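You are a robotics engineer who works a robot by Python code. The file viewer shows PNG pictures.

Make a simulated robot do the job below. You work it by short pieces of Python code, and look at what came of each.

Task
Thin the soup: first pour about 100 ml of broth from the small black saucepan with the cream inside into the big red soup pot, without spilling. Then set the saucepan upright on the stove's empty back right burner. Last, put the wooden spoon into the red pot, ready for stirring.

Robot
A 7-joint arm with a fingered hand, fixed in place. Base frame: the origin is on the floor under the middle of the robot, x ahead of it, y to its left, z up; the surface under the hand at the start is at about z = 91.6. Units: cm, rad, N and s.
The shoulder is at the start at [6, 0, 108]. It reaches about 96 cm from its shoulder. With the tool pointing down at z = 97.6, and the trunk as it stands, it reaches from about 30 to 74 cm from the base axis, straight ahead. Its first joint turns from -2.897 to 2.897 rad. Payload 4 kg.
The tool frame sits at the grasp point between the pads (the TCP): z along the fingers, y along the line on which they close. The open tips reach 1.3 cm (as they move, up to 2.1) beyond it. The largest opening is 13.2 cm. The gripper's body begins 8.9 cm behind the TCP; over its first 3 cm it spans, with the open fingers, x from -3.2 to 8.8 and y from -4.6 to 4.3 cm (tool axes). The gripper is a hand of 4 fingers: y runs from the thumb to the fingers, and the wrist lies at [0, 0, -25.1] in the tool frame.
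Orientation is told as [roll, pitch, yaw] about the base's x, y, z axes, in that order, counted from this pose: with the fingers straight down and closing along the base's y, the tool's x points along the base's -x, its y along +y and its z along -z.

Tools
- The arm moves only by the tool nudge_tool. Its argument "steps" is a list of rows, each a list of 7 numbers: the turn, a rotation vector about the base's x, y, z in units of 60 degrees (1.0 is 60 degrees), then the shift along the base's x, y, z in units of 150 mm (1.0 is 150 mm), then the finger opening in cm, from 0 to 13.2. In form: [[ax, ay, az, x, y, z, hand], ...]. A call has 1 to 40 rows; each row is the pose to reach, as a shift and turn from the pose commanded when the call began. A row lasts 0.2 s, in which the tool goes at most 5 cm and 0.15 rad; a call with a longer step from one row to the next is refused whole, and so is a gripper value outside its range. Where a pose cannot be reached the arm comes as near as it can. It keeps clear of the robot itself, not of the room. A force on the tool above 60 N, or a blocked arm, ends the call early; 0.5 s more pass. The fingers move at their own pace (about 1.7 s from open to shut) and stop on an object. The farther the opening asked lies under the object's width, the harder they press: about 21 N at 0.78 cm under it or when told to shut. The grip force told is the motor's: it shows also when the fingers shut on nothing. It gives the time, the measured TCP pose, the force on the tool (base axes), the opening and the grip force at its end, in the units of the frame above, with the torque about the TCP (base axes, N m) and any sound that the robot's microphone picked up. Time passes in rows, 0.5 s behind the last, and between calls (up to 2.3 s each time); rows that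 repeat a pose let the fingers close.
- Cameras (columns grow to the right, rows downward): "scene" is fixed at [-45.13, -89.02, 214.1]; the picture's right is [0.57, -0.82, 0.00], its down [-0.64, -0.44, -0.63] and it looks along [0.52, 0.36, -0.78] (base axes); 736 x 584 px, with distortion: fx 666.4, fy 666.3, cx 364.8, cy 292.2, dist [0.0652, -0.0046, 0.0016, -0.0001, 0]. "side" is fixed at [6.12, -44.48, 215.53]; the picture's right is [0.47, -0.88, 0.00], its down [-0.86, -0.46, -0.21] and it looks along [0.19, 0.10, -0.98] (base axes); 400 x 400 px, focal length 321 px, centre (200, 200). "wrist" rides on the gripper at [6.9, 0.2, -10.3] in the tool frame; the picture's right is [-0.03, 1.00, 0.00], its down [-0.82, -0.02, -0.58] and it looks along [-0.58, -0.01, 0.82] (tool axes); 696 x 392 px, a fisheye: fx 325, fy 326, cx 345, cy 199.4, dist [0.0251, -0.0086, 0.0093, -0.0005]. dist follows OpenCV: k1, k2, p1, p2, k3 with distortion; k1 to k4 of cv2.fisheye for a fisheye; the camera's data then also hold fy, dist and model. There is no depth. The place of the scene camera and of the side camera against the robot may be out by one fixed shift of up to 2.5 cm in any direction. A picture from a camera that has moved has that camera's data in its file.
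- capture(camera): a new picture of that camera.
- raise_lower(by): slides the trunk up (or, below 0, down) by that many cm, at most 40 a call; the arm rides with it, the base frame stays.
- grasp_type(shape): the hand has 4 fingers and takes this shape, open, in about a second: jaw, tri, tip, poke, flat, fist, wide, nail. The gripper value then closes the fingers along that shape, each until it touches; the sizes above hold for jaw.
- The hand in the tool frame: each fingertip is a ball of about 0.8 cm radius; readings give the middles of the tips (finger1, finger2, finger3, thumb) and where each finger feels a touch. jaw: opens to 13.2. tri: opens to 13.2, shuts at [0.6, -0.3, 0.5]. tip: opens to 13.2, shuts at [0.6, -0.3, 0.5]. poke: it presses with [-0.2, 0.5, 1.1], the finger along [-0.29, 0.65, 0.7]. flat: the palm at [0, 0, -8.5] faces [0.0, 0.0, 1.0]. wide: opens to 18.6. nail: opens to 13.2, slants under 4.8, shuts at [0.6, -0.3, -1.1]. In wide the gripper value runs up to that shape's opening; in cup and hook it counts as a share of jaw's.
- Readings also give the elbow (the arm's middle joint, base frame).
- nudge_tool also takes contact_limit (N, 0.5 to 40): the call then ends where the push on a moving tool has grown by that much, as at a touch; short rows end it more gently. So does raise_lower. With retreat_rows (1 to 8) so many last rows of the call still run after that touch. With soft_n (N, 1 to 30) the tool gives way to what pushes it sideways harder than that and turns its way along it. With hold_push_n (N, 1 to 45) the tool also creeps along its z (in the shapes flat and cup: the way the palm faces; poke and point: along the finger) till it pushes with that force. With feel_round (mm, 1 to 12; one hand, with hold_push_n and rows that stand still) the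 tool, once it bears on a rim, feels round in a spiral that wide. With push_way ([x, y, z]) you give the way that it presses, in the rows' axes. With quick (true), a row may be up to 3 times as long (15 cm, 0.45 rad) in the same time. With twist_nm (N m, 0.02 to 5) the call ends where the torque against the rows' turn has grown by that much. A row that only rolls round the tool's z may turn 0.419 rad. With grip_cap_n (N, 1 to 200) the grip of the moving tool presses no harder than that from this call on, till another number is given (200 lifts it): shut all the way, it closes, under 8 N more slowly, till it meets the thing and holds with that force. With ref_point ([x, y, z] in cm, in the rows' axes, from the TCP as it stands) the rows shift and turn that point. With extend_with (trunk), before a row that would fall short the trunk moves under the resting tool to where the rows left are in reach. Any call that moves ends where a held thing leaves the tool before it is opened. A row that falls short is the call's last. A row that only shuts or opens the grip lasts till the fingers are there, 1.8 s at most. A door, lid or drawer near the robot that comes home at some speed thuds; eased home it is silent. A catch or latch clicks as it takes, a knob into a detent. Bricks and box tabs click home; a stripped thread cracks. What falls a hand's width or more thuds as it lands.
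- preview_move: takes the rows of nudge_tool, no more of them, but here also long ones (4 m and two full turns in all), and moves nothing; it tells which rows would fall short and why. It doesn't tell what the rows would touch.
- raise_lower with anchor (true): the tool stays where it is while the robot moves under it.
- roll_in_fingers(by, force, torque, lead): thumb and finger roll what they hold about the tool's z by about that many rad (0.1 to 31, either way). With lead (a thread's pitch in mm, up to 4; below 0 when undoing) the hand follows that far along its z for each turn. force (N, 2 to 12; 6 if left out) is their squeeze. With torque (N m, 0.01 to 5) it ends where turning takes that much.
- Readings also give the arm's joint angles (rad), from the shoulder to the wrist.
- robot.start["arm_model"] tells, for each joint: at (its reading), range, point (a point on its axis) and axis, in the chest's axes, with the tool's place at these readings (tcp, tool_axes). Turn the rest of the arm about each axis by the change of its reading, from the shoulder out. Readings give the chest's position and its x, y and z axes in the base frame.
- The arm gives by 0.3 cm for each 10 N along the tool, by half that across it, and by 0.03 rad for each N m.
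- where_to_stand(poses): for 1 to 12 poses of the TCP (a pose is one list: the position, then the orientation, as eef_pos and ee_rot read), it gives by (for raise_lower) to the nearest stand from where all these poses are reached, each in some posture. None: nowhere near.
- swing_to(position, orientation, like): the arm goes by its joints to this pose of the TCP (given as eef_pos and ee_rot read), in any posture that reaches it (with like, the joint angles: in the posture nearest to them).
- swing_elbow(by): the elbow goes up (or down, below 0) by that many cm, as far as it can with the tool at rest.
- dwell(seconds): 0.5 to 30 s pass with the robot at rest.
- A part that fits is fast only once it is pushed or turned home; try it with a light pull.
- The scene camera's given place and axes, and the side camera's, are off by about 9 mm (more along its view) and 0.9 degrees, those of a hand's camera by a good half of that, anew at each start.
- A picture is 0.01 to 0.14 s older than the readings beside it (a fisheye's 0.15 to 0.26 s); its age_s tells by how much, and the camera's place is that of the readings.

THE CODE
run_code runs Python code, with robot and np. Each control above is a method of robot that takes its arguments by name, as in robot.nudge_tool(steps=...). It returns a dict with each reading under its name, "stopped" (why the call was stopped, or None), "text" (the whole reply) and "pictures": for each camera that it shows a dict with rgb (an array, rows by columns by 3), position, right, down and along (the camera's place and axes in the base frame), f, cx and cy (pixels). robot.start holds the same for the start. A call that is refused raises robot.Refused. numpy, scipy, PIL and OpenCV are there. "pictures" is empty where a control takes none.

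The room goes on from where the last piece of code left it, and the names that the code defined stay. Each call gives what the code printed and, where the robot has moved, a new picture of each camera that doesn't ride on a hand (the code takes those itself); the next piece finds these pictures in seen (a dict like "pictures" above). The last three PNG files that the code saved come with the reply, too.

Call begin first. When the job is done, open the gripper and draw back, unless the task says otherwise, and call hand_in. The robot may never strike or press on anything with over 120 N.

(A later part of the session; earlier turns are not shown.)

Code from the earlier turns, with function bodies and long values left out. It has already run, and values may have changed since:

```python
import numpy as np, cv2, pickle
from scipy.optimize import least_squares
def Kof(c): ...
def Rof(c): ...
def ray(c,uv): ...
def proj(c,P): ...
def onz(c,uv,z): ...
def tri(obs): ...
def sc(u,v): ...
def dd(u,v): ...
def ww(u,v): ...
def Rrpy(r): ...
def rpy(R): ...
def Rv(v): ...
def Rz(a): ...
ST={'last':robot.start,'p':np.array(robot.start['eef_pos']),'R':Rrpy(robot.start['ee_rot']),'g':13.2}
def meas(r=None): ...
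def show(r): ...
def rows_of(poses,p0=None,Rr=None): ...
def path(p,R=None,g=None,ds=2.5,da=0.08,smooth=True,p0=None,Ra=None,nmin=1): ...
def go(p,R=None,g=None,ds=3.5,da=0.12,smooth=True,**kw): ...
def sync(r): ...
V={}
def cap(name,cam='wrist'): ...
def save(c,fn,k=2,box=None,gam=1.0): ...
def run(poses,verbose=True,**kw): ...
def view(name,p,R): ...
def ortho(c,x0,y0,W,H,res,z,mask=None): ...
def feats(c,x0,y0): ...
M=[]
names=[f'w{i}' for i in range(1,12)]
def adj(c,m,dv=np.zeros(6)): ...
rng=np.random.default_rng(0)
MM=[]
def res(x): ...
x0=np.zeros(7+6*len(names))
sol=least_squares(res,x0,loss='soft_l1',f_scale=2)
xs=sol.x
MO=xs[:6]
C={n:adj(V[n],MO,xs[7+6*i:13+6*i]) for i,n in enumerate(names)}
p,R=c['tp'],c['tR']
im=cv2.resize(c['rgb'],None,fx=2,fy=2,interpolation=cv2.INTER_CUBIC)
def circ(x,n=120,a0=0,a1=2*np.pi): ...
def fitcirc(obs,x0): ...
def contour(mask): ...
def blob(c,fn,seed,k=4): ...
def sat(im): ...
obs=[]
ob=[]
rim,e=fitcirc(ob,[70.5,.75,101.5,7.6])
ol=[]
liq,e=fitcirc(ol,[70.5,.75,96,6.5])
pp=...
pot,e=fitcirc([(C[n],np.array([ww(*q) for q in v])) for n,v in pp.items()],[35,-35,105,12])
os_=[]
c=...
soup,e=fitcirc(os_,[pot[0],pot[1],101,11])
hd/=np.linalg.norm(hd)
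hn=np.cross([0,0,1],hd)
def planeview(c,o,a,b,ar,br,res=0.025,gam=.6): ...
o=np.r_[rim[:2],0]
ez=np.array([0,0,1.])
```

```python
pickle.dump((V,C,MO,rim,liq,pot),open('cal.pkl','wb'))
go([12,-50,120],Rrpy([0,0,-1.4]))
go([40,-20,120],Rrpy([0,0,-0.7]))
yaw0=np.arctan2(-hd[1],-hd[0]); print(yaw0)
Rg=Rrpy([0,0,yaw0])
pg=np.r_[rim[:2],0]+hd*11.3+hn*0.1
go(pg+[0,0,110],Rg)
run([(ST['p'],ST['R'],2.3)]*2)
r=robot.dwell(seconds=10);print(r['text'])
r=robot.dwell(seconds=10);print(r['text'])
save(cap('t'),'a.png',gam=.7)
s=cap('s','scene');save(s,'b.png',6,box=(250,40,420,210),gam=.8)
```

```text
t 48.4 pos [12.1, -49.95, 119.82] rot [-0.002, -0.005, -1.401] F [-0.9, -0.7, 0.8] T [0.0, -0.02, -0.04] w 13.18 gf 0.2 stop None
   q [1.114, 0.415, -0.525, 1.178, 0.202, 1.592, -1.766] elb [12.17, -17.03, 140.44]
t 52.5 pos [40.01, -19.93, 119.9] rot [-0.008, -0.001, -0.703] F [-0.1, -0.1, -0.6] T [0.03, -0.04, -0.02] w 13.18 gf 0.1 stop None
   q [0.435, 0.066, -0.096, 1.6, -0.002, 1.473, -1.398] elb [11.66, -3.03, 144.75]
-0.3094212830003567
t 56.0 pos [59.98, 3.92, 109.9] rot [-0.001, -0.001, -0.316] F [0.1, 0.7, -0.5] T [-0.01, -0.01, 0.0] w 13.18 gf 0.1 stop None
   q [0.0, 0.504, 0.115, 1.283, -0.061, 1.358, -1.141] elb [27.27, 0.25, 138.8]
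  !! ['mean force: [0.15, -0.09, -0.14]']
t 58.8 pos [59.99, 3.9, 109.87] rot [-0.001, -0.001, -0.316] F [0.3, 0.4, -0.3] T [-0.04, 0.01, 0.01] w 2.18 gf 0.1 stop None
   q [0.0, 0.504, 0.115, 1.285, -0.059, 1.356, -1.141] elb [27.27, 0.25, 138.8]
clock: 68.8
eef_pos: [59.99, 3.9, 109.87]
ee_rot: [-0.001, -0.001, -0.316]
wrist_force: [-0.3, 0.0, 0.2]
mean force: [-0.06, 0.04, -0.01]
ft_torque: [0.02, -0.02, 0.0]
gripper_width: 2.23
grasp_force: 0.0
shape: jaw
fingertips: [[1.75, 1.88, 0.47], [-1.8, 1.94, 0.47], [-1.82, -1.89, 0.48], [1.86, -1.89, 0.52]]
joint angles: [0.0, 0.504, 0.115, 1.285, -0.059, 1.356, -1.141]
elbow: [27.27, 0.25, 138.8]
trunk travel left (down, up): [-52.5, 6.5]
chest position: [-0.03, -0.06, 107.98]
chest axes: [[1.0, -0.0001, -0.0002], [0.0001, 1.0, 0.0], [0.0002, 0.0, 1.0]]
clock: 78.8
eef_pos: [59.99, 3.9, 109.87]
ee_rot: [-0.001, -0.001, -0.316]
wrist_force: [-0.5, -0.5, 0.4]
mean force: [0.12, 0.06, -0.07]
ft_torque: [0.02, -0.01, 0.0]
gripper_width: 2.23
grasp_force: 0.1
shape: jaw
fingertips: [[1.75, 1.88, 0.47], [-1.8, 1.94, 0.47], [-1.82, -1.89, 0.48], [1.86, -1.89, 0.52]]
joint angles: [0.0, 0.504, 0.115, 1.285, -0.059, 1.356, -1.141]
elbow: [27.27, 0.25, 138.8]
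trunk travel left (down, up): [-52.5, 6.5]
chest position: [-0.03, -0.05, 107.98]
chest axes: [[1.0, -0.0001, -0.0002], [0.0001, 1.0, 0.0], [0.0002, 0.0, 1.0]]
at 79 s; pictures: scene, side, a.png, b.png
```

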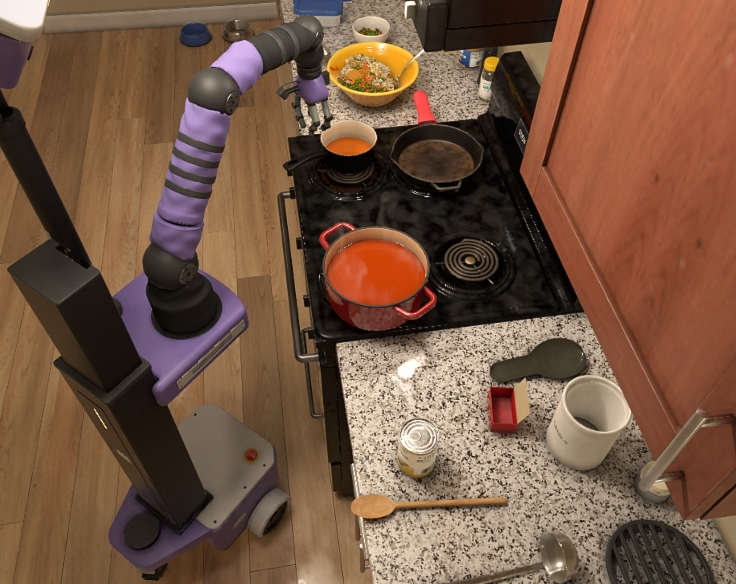

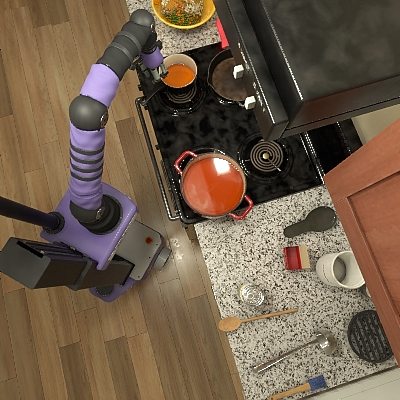

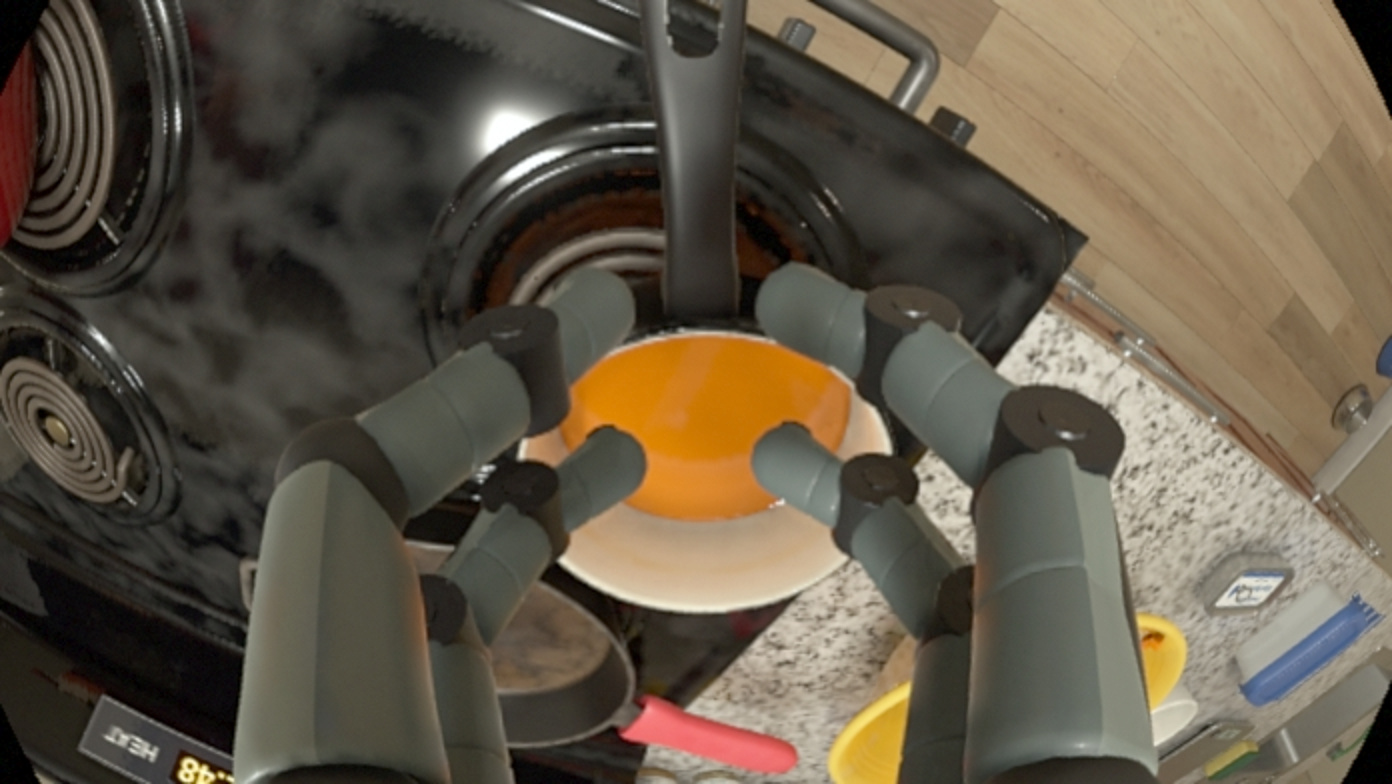

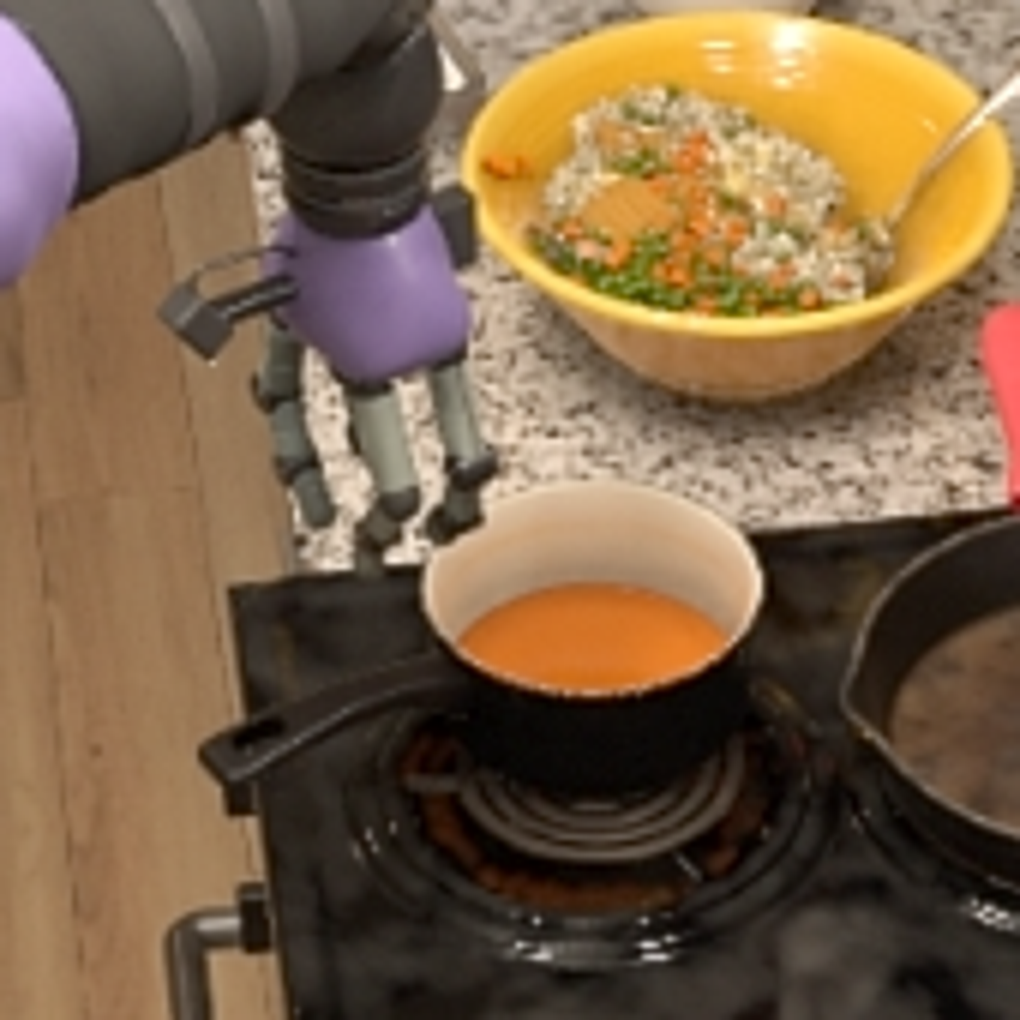

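```python
def cap(name,cam='wrist'):
    c=robot.capture(camera=cam)['pictures'][cam]
    if cam=='wrist': c=adj(c,MO)
    c['tp'],c['tR']=meas(); V[name]=c; return c
def weigh(t=30,n=1):
    o=[];T=[]
    for i in range(n):
        r=robot.dwell(seconds=t); ST['last']=r; o.append(r['mean force']); T.append(r['ft_torque'])
    return np.mean(o,0),np.mean(T,0)
Rg=Rrpy([0,0.25,yaw0])
tipmid=np.r_[rim[:2],100.03]+hd*11.5+hn*0.08
pg=tipmid-0.5*Rg[:,2]; print(pg)
go(pg+[0,0,6],Rg,5.0)
F0,T0=weigh(30,2);print('tare',F0,T0)
r=go(pg,Rg,5.0,ds=1,contact_limit=6)
robot.dwell(seconds=.5)
c=cap('pre');save(c,'a.png',gam=.6)
s=cap('s','scene');save(s,'b.png',6,box=(250,60,420,230),gam=.7)
p,R=meas();print([(np.round([(p+R@f-o)@hd,(p+R@f-o)@hn,(p+R@f)[2]],2)) for f in np.array(r['fingertips'])])
```

```text
[ 59.929   3.986 100.514]
t 80.1 pos [60.08, 3.97, 106.46] rot [-0.002, 0.244, -0.315] F [0.8, 0.3, -0.2] T [0.0, 0.01, -0.02] w 4.92 gf 0.0 stop None
   q [0.035, 0.703, 0.134, 1.072, 0.003, 1.597, -1.176] elb [32.73, -0.52, 133.82]
tare [-0.03  -0.025 -0.015] [0.    0.015 0.015]
t 143.1 pos [59.95, 3.91, 100.32] rot [-0.01, 0.249, -0.318] F [-0.5, -0.7, 0.0] T [0.02, -0.01, 0.01] w 4.92 gf 0.1 stop None
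   q [0.035, 0.742, 0.133, 1.19, -0.005, 1.449, -1.18] elb [33.69, -0.72, 132.86]
[array([ 13.15,  -3.15, 100.28]), array([ 9.66, -3.13, 99.31]), array([ 9.8 ,  3.44, 99.41]), array([ 13.23,   3.44, 100.35])]
at 144 s; pictures: scene, side, a.png, b.png
```

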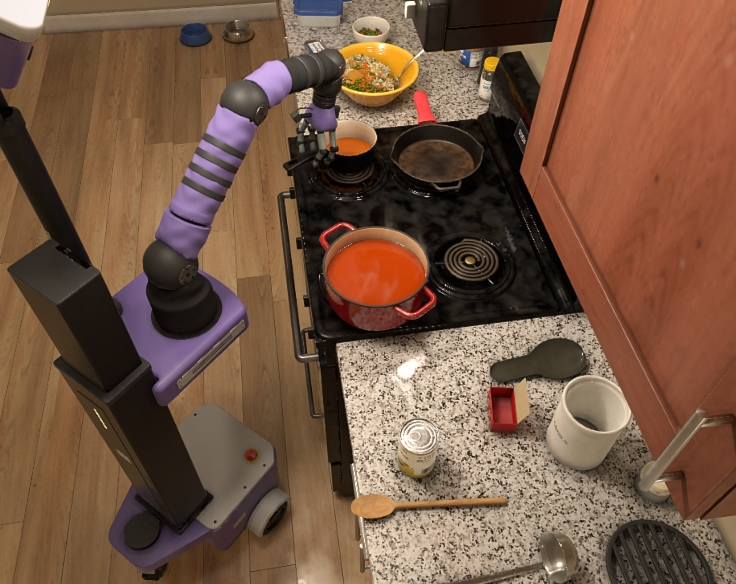

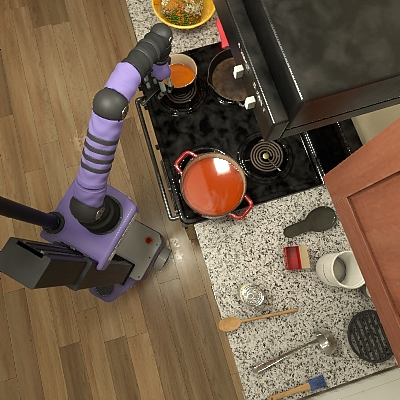

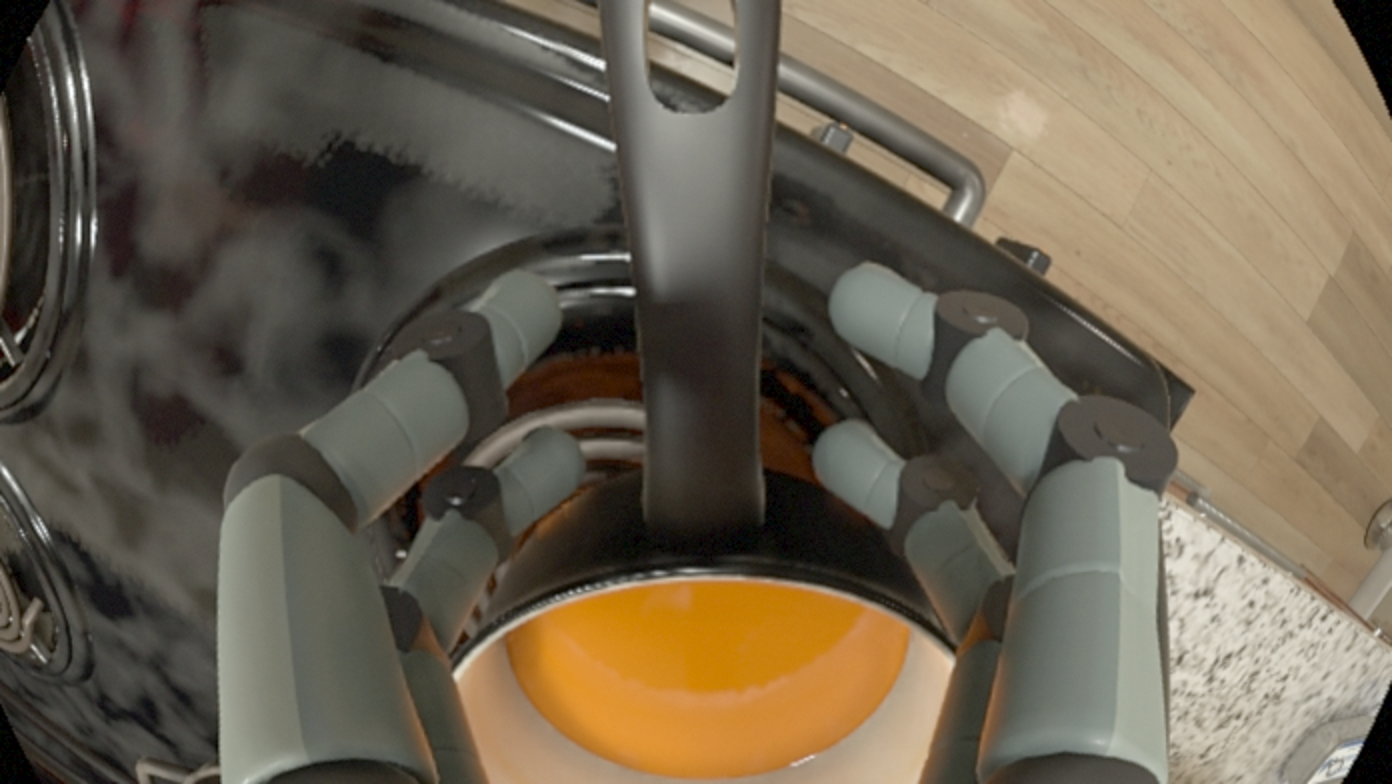

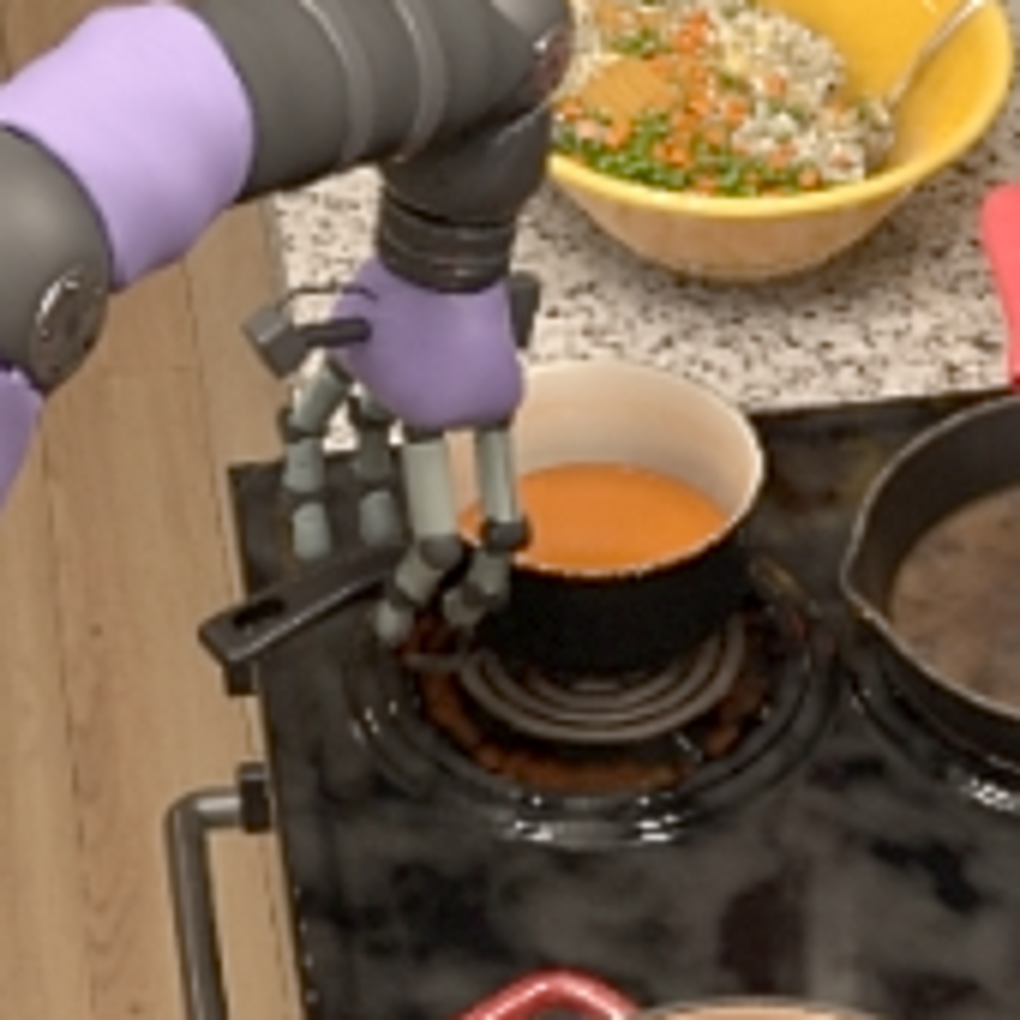

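```python
pg=pg+np.array([0,0,.15])+Rg[:,1]*0.1
go(pg,Rg,5.0)
run([(pg,Rg,3.2)]*2)
r=run([(pg,Rg,0.0)]*3);print(r['text'])
c=cap('g0');save(c,'a.png',gam=.6)
r=go(pg+[0,0,1.5],Rg,0.0,ds=.3)
r=robot.dwell(seconds=2);ST['last']=r;print(r['text'])
c=cap('g1');save(c,'b.png',gam=.6)
s=cap('s','scene');save(s,'c.png',6,box=(250,60,420,230),gam=.7)
```

```text
t 144.2 pos [59.95, 4.16, 100.44] rot [-0.009, 0.248, -0.318] F [-0.1, -0.9, 1.1] T [0.02, 0.01, 0.0] w 4.92 gf 0.1 stop None
   q [0.033, 0.742, 0.134, 1.183, -0.005, 1.454, -1.176] elb [33.76, -0.35, 132.73]
  !! ['mean force: [-0.22, -0.08, 0.05]']
t 145.6 pos [59.95, 4.14, 100.44] rot [-0.009, 0.248, -0.318] F [0.6, 0.8, 0.0] T [0.0, -0.02, -0.04] w 3.09 gf 0.0 stop None
   q [0.033, 0.742, 0.134, 1.183, -0.005, 1.454, -1.176] elb [33.76, -0.35, 132.73]
  !! ['mean force: [-0.35, -0.26, 0.09]', 'touch: [[1.97, 1.13, 0.53], [-1.91, 1.26, 0.39], [-1.88, -1.29, 0.53], [1.89, -1.23, 0.5]]']
t 147.2 pos [59.93, 4.13, 100.4] rot [-0.008, 0.251, -0.317] F [-0.2, -0.6, 0.5] T [0.0, 0.06, -0.04] w 2.02 gf 21.2 stop None
   q [0.033, 0.744, 0.134, 1.182, -0.005, 1.457, -1.176] elb [33.74, -0.37, 132.46]
clock: 147.2
eef_pos: [59.93, 4.13, 100.4]
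ee_rot: [-0.008, 0.251, -0.317]
wrist_force: [-0.2, -0.6, 0.5]
mean force: [-0.35, -0.26, 0.09]
ft_torque: [0.0, 0.06, -0.04]
gripper_width: 2.02
grasp_force: 21.2
shape: jaw
fingertips: [[1.79, 1.61, 0.38], [-1.79, 1.72, 0.52], [-1.79, -1.68, 0.49], [1.8, -1.68, 0.54]]
touch: [[1.97, 1.13, 0.53], [-1.91, 1.26, 0.39], [-1.88, -1.29, 0.53], [1.89, -1.23, 0.5]]
joint angles: [0.033, 0.744, 0.134, 1.182, -0.005, 1.457, -1.176]
elbow: [33.74, -0.37, 132.46]
joints allow a turn about the tool's z of: [4.712, -2.269]
trunk travel left (down, up): [-52.5, 6.5]
chest position: [-0.02, -0.06, 107.98]
chest axes: [[1.0, -0.0001, -0.0004], [0.0001, 1.0, 0.0], [0.0004, 0.0, 1.0]]
  !! ['stopped in row 8: the held thing left the tool; the commanded pose is now the measured one']
t 149.5 pos [60.13, 4.11, 102.27] rot [-0.008, 0.244, -0.317] F [0.0, 0.5, 0.4] T [0.01, 0.0, 0.0] w 0.52 gf 0.0 stop stopped in row 8: the held thing left the tool; the commanded pose is now the measured one
q [0.031, 0.73, 0.136, 1.152, -0.005, 1.496, -1.175]
clock: 151.5
eef_pos: [60.13, 4.11, 102.27]
ee_rot: [-0.008, 0.244, -0.317]
wrist_force: [0.2, 0.8, -0.5]
mean force: [0.07, -0.01, 0.17]
ft_torque: [-0.02, 0.02, 0.0]
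gripper_width: 0.0
grasp_force: 20.8
shape: jaw
fingertips: [[1.8, 0.52, 0.58], [-1.82, 0.48, 0.52], [-1.79, -0.47, 0.5], [1.79, -0.48, 0.37]]
joint angles: [0.031, 0.73, 0.136, 1.152, -0.005, 1.496, -1.175]
elbow: [33.59, -0.35, 133.09]
trunk travel left (down, up): [-52.5, 6.5]
chest position: [-0.03, -0.06, 107.98]
chest axes: [[1.0, -0.0001, -0.0002], [0.0001, 1.0, 0.0], [0.0002, 0.0, 1.0]]
at 152 s; pictures: scene, side, a.png, b.png, c.png
```

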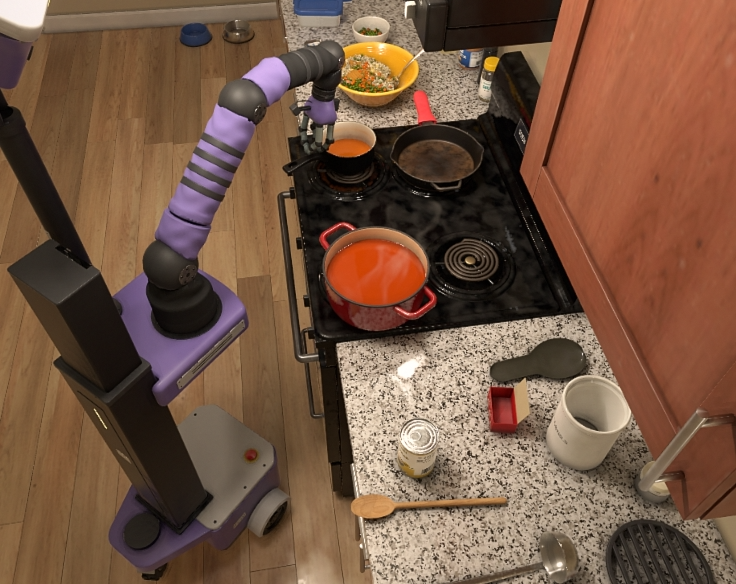

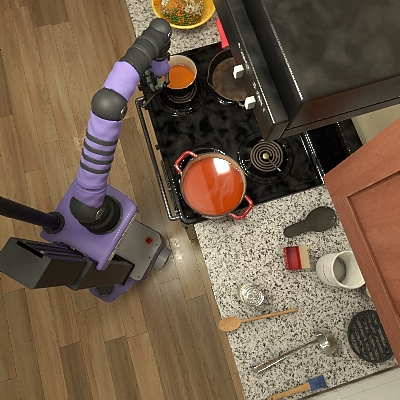

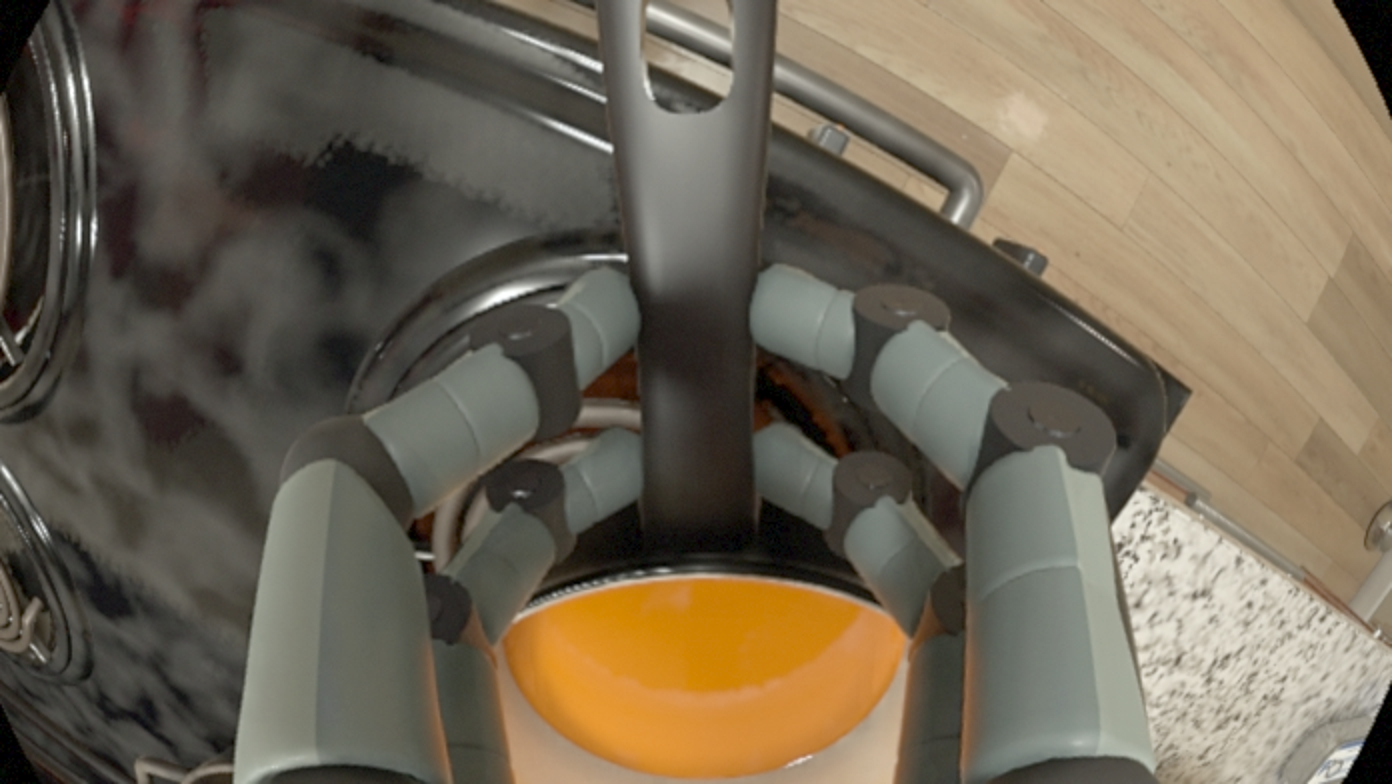

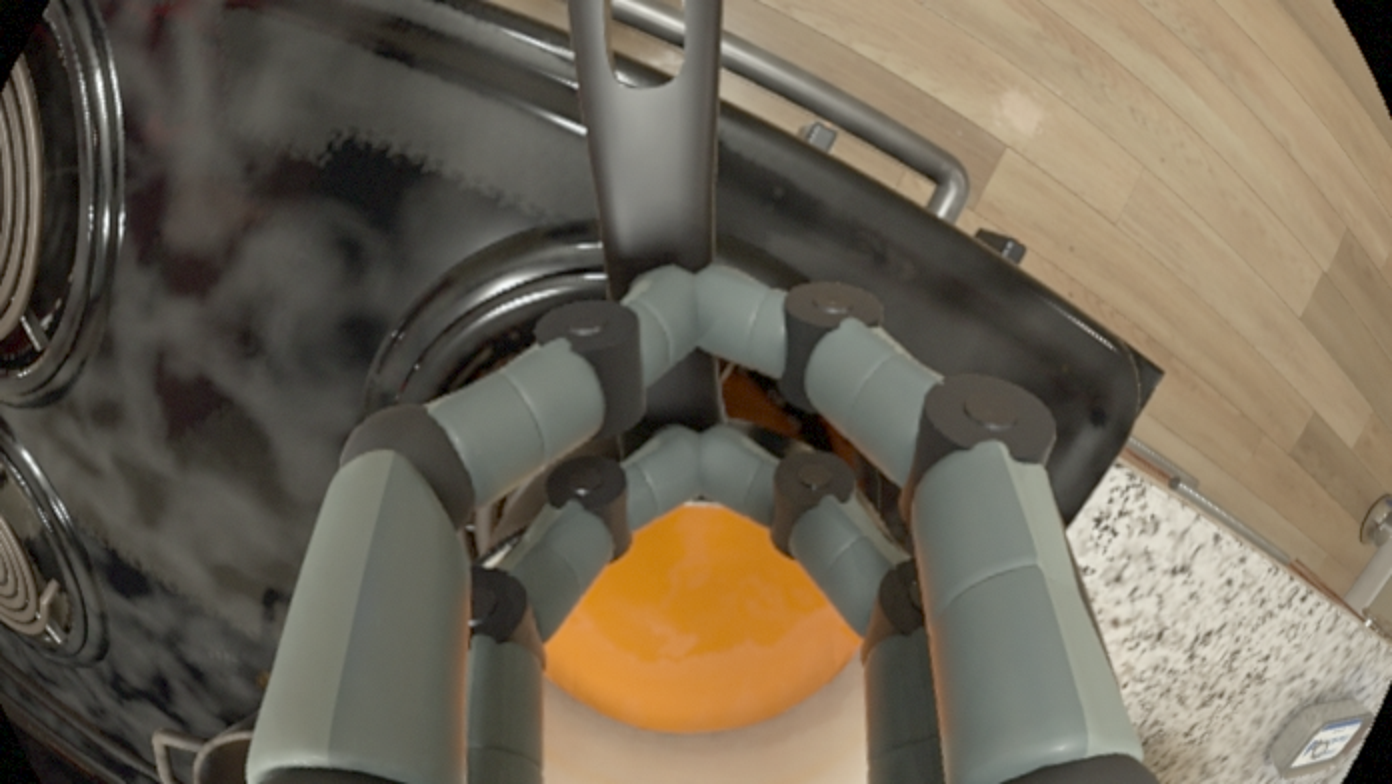

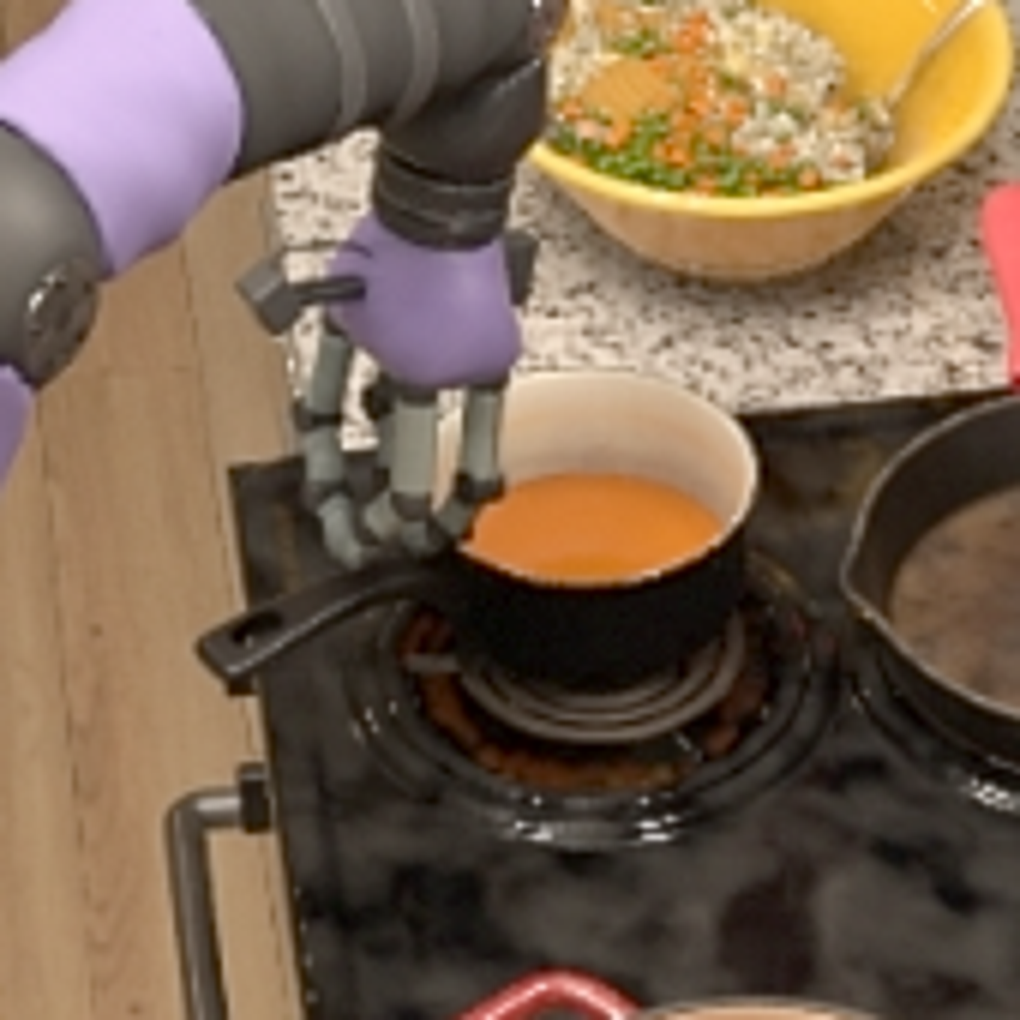

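```python
go(ST['p']+[0,0,5],None,0.0)
go([60,3,114],Rrpy([0,0,yaw0]),6)
r=robot.grasp_type(shape='wide');print(r['text']);ST['g']=18.6;ST['last']=r
view('p1',[58,3,114],Rrpy([0,0,yaw0]))
view('p2',[68,1,113],Rrpy([0,-0.2,yaw0]))
view('p3',[64,-3,115],Rrpy([0,0,yaw0+.9]))
def fitpan(ns,g):
    ob=[];ol=[]
    for n in ns:
        c=V[n]; seed=proj(c,[g[0]+2.5,g[1]-.8,95.4])[0]
        uv=blob(c,lambda im:(im[...,0]>70)&(im[...,0].astype(int)-im[...,2]>5),seed)
        Q=onz(c,uv,g[2]); k=np.abs(np.linalg.norm(Q[:,:2]-g[:2],axis=1)-7.78)<.9; ob.append((c,uv[k]))
    rim,e=fitcirc(ob,g);print('rim',rim,e)
    for n in ns:
        c=V[n]; seed=proj(c,[g[0]+2.5,g[1]-.8,95.4])[0]
        uv=blob(c,lambda im:(sat(im)>.66)&(im[...,0]>80),seed)
        Q=onz(c,uv,rim[2]); k=np.linalg.norm(Q[:,:2]-rim[:2],axis=1)<rim[3]-.8; ol.append((c,uv[k]))
    liq,e=fitcirc(ol,[rim[0],rim[1],95.4,7]);print('liq',liq,e)
    return rim,liq
rim2,liq2=fitpan(['p1','p2','p3'],np.array([70.2,.2,101,7.78]))
for n in('p1','p2','p3'): save(V[n],n+'.png',gam=.7)
```

```text
t 153.6 pos [60.15, 4.2, 107.13] rot [-0.008, 0.244, -0.317] F [0.2, -0.4, 0.0] T [-0.01, 0.02, 0.0] w 0.0 gf 20.8 stop None
   q [0.03, 0.707, 0.14, 1.042, -0.003, 1.627, -1.168] elb [32.89, -0.49, 133.77]
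t 154.9 pos [59.76, 2.93, 113.97] rot [-0.006, 0.006, -0.305] F [1.4, -0.5, -1.5] T [-0.02, 0.0, -0.01] w 5.98 gf 0.1 stop None
   q [0.021, 0.499, 0.127, 1.173, -0.065, 1.482, -1.166] elb [27.03, -0.13, 138.83]
clock: 155.8
eef_pos: [59.88, 3.11, 113.99]
ee_rot: [0.0, 0.001, -0.305]
wrist_force: [-0.1, -0.6, 0.2]
ft_torque: [0.0, 0.0, -0.04]
gripper_width: 16.1
grasp_force: 0.1
shape: wide
fingertips: [[1.83, 10.2, -1.2], [-1.83, 10.2, -1.1], [-1.78, -10.24, -1.23], [1.78, -9.92, -1.13]]
joint angles: [0.023, 0.494, 0.129, 1.18, -0.061, 1.473, -1.168]
elbow: [27.04, 0.04, 138.41]
trunk travel left (down, up): [-52.5, 6.5]
chest position: [-0.03, -0.05, 107.98]
chest axes: [[1.0, -0.0001, -0.0002], [0.0001, 1.0, 0.0], [0.0002, 0.0, 1.0]]
t 156.5 pos [57.98, 2.81, 114.07] rot [0.0, 0.001, -0.308] F [0.4, 0.0, 0.2] T [-0.01, 0.0, -0.01] w 18.52 gf 0.0 stop None
   q [0.031, 0.429, 0.133, 1.281, -0.054, 1.435, -1.168] elb [24.79, -0.28, 139.94]
t 158.3 pos [67.87, 0.91, 112.88] rot [0.0, -0.197, -0.306] F [0.2, 0.6, -0.6] T [0.02, 0.02, 0.01] w 18.52 gf 0.0 stop None
   q [0.014, 0.604, 0.106, 1.044, -0.134, 1.318, -1.175] elb [29.98, 0.05, 136.39]
t 161.9 pos [63.87, -2.97, 115.02] rot [0.0, 0.001, 0.588] F [0.3, 0.2, 0.6] T [0.01, -0.02, 0.01] w 18.52 gf 0.2 stop None
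   q [0.187, 0.653, 0.293, 0.899, -0.178, 1.611, -2.119] elb [31.02, -3.71, 134.98]
rim [ 69.994   0.339 101.181   7.685] 0.07486762017756994
liq [69.95   0.347 95.836  6.849] 0.0925329726733989
at 162 s; pictures: scene, side, p1.png, p2.png, p3.png
```

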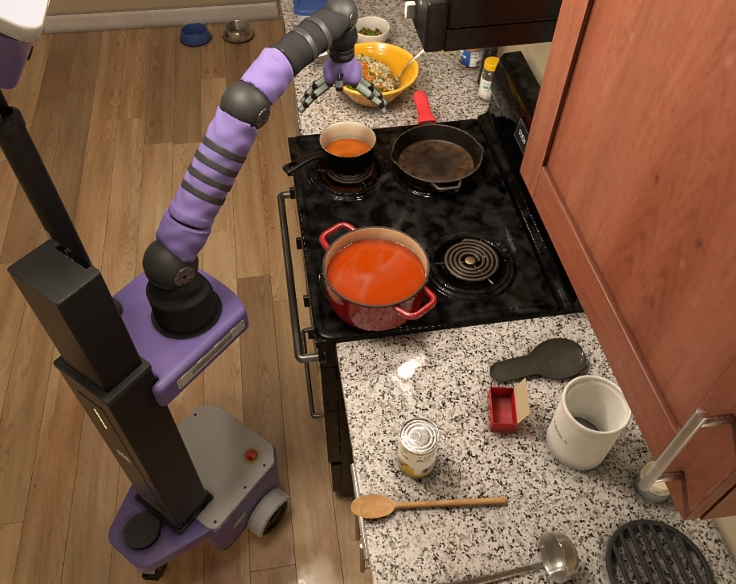

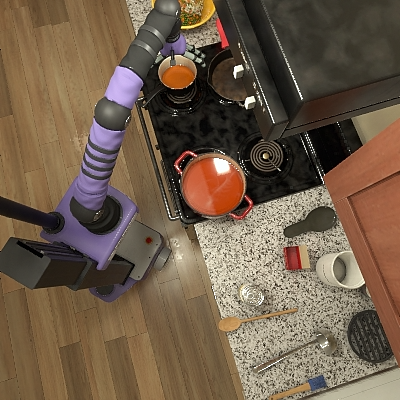

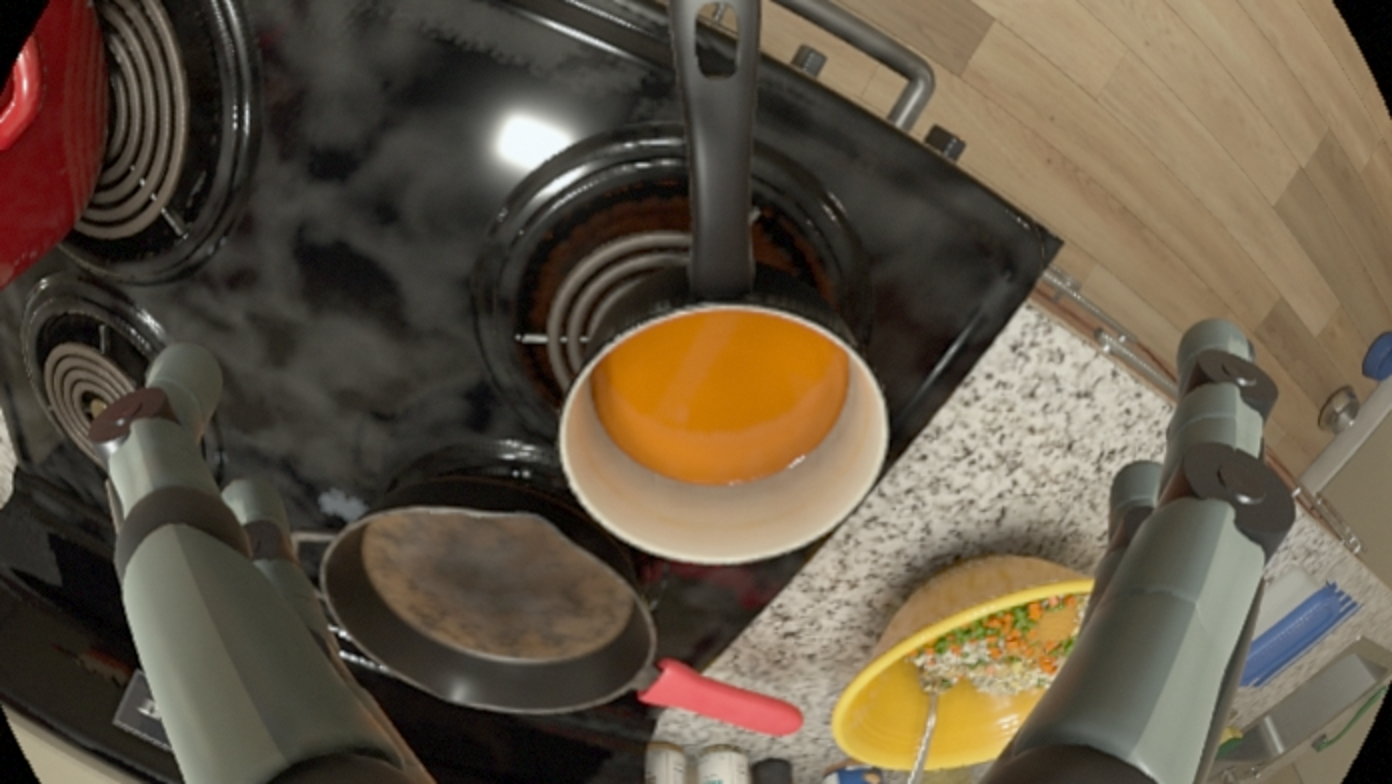

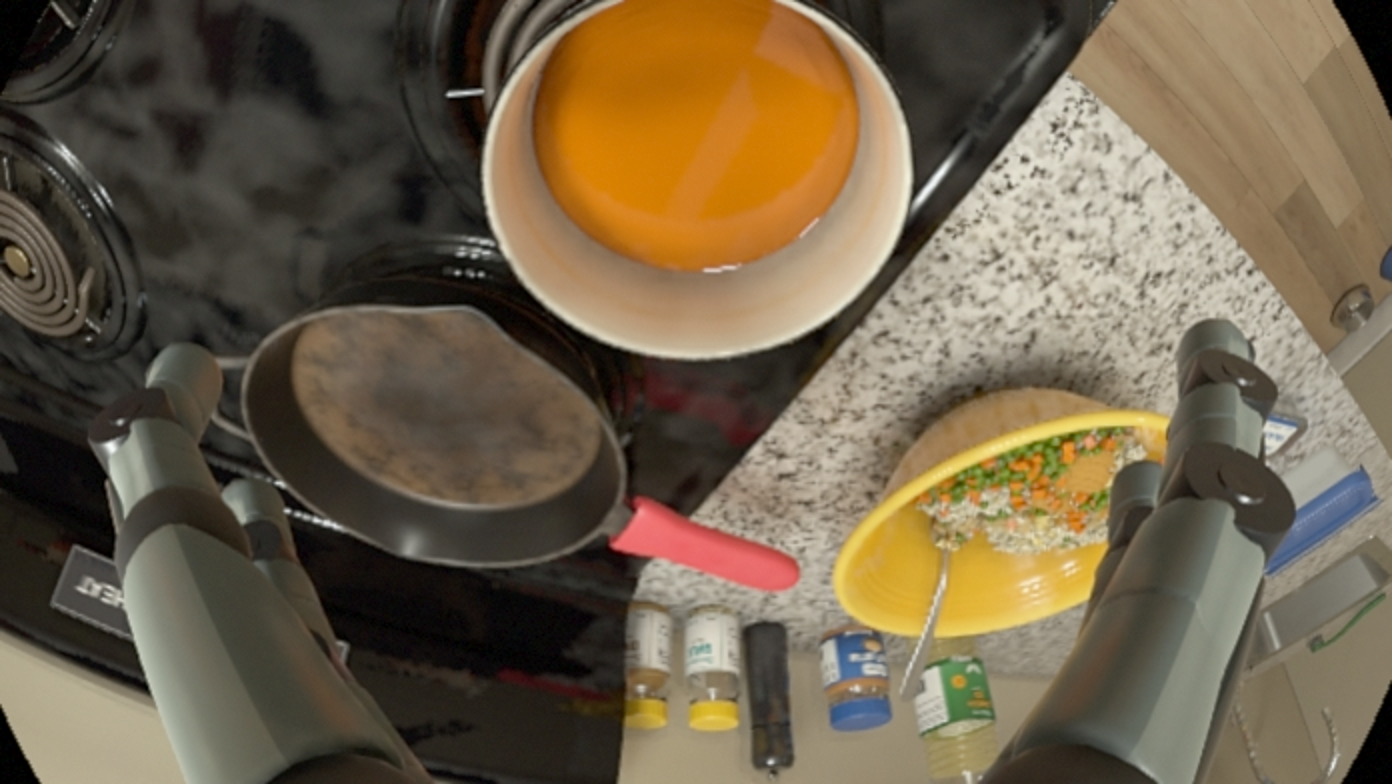

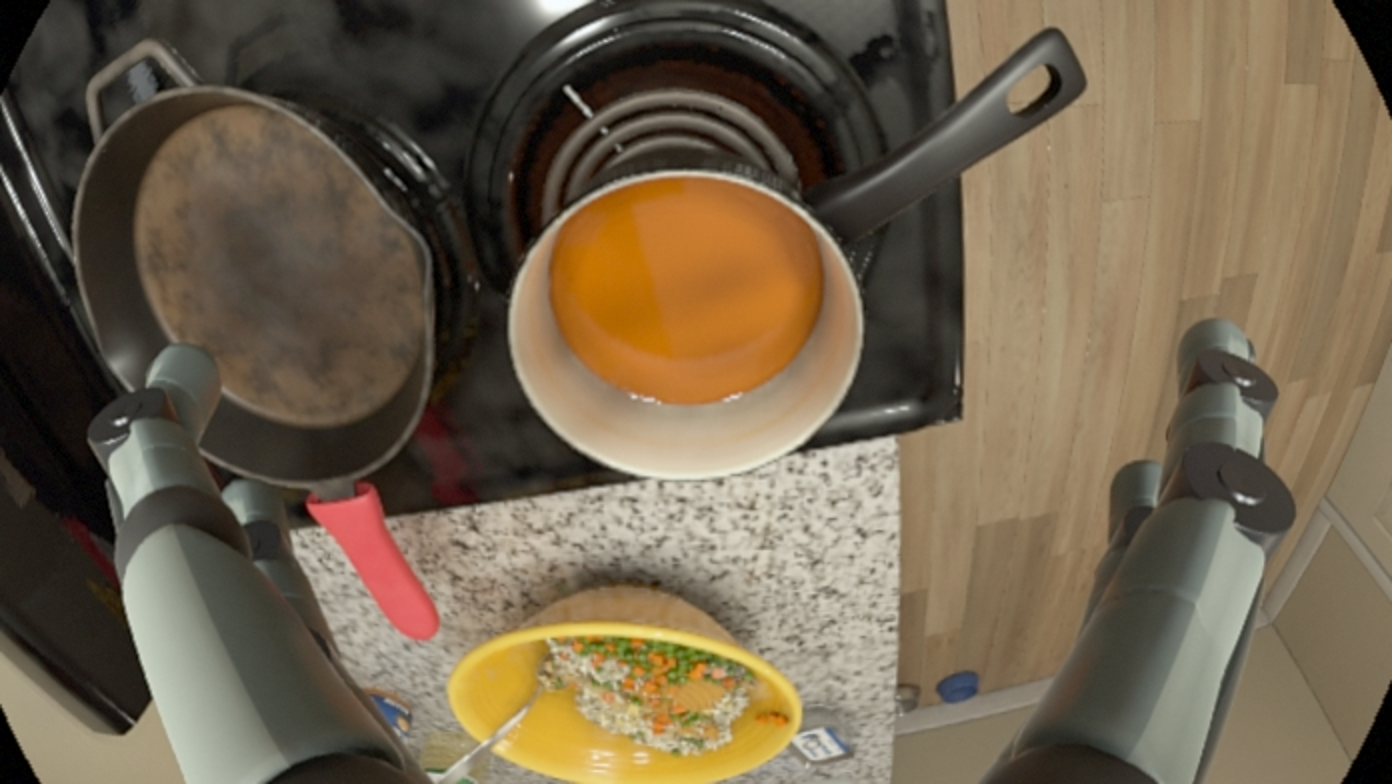

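```python
print(ST['last']['fingertips'])
go([66,1,114],Rrpy([0,0,yaw0]),18.6)
ims=[]
for g in (18.6,15.0):
    r=run([(ST['p'],ST['R'],g)]*3);print(r['fingertips'])
    c=cap('f%d'%g);p,R=meas()
    ims.append(planeview(c,p+R[:,0]*2.4,R[:,1],-R[:,2],(-13,13),(-2,7),res=.02,gam=.7))
save(np.vstack(ims),'a.png',1); save(c,'b.png',gam=.7)
fp={'p2':[(243,380),(270,330),(330,306),(520,350),(590,410),(625,480),(590,535),(480,566),(360,540),(270,470)],
    'p3':[(75,260),(100,140),(200,87),(300,115),(380,190),(432,330),(400,440),(300,486),(110,370)]}
fry,e=fitcirc([(V[n],np.array([ww(*q) for q in v])) for n,v in fp.items()],[85,-19,98,13]);print('fry',fry,e, np.linalg.norm(fry[:2]-rim2[:2]))
print('hole',tri([(V['p1'],ww(717,40)),(V['p3'],ww(1033,91))]))
```

```text
[[1.74, 10.36, -1.27], [-1.73, 10.08, -1.19], [-1.78, -10.24, -1.23], [1.78, -10.05, -1.43]]
t 165.1 pos [65.8, 1.02, 113.95] rot [-0.006, 0.003, -0.309] F [1.1, -0.5, 0.4] T [-0.03, 0.0, -0.02] w 18.52 gf 0.1 stop None
   q [0.035, 0.728, 0.131, 0.777, -0.091, 1.646, -1.206] elb [33.3, -0.26, 133.01]
  !! ['mean force: [-0.12, -0.07, 0.08]']
t 165.7 pos [65.88, 1.01, 114.06] rot [-0.006, 0.003, -0.309] F [0.1, 0.2, 0.2] T [-0.03, 0.01, -0.02] w 18.52 gf 0.1 stop None
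   q [0.033, 0.728, 0.131, 0.777, -0.091, 1.648, -1.204] elb [33.53, -0.39, 133.12]
[[1.74, 10.36, -1.27], [-1.73, 10.08, -1.19], [-1.78, -10.24, -1.23], [1.78, -10.05, -1.43]]
  !! ['mean force: [-0.18, -0.18, 0.11]']
t 167.3 pos [65.88, 1.0, 114.06] rot [-0.006, 0.003, -0.309] F [0.2, -0.5, 0.4] T [0.01, -0.04, 0.01] w 14.67 gf 0.0 stop None
   q [0.033, 0.728, 0.131, 0.777, -0.091, 1.648, -1.204] elb [33.53, -0.39, 133.12]
[[1.78, 8.32, -0.03], [-1.76, 8.19, 0.07], [-1.81, -8.2, 0.01], [1.85, -8.31, 0.0]]
fry [ 81.391 -20.455  99.411  11.826] 0.07962580064980582 23.71302234849394
hole (array([ 52.871,   5.418, 101.058]), [0.03, 0.03])
at 167 s; pictures: scene, side, a.png, b.png
```

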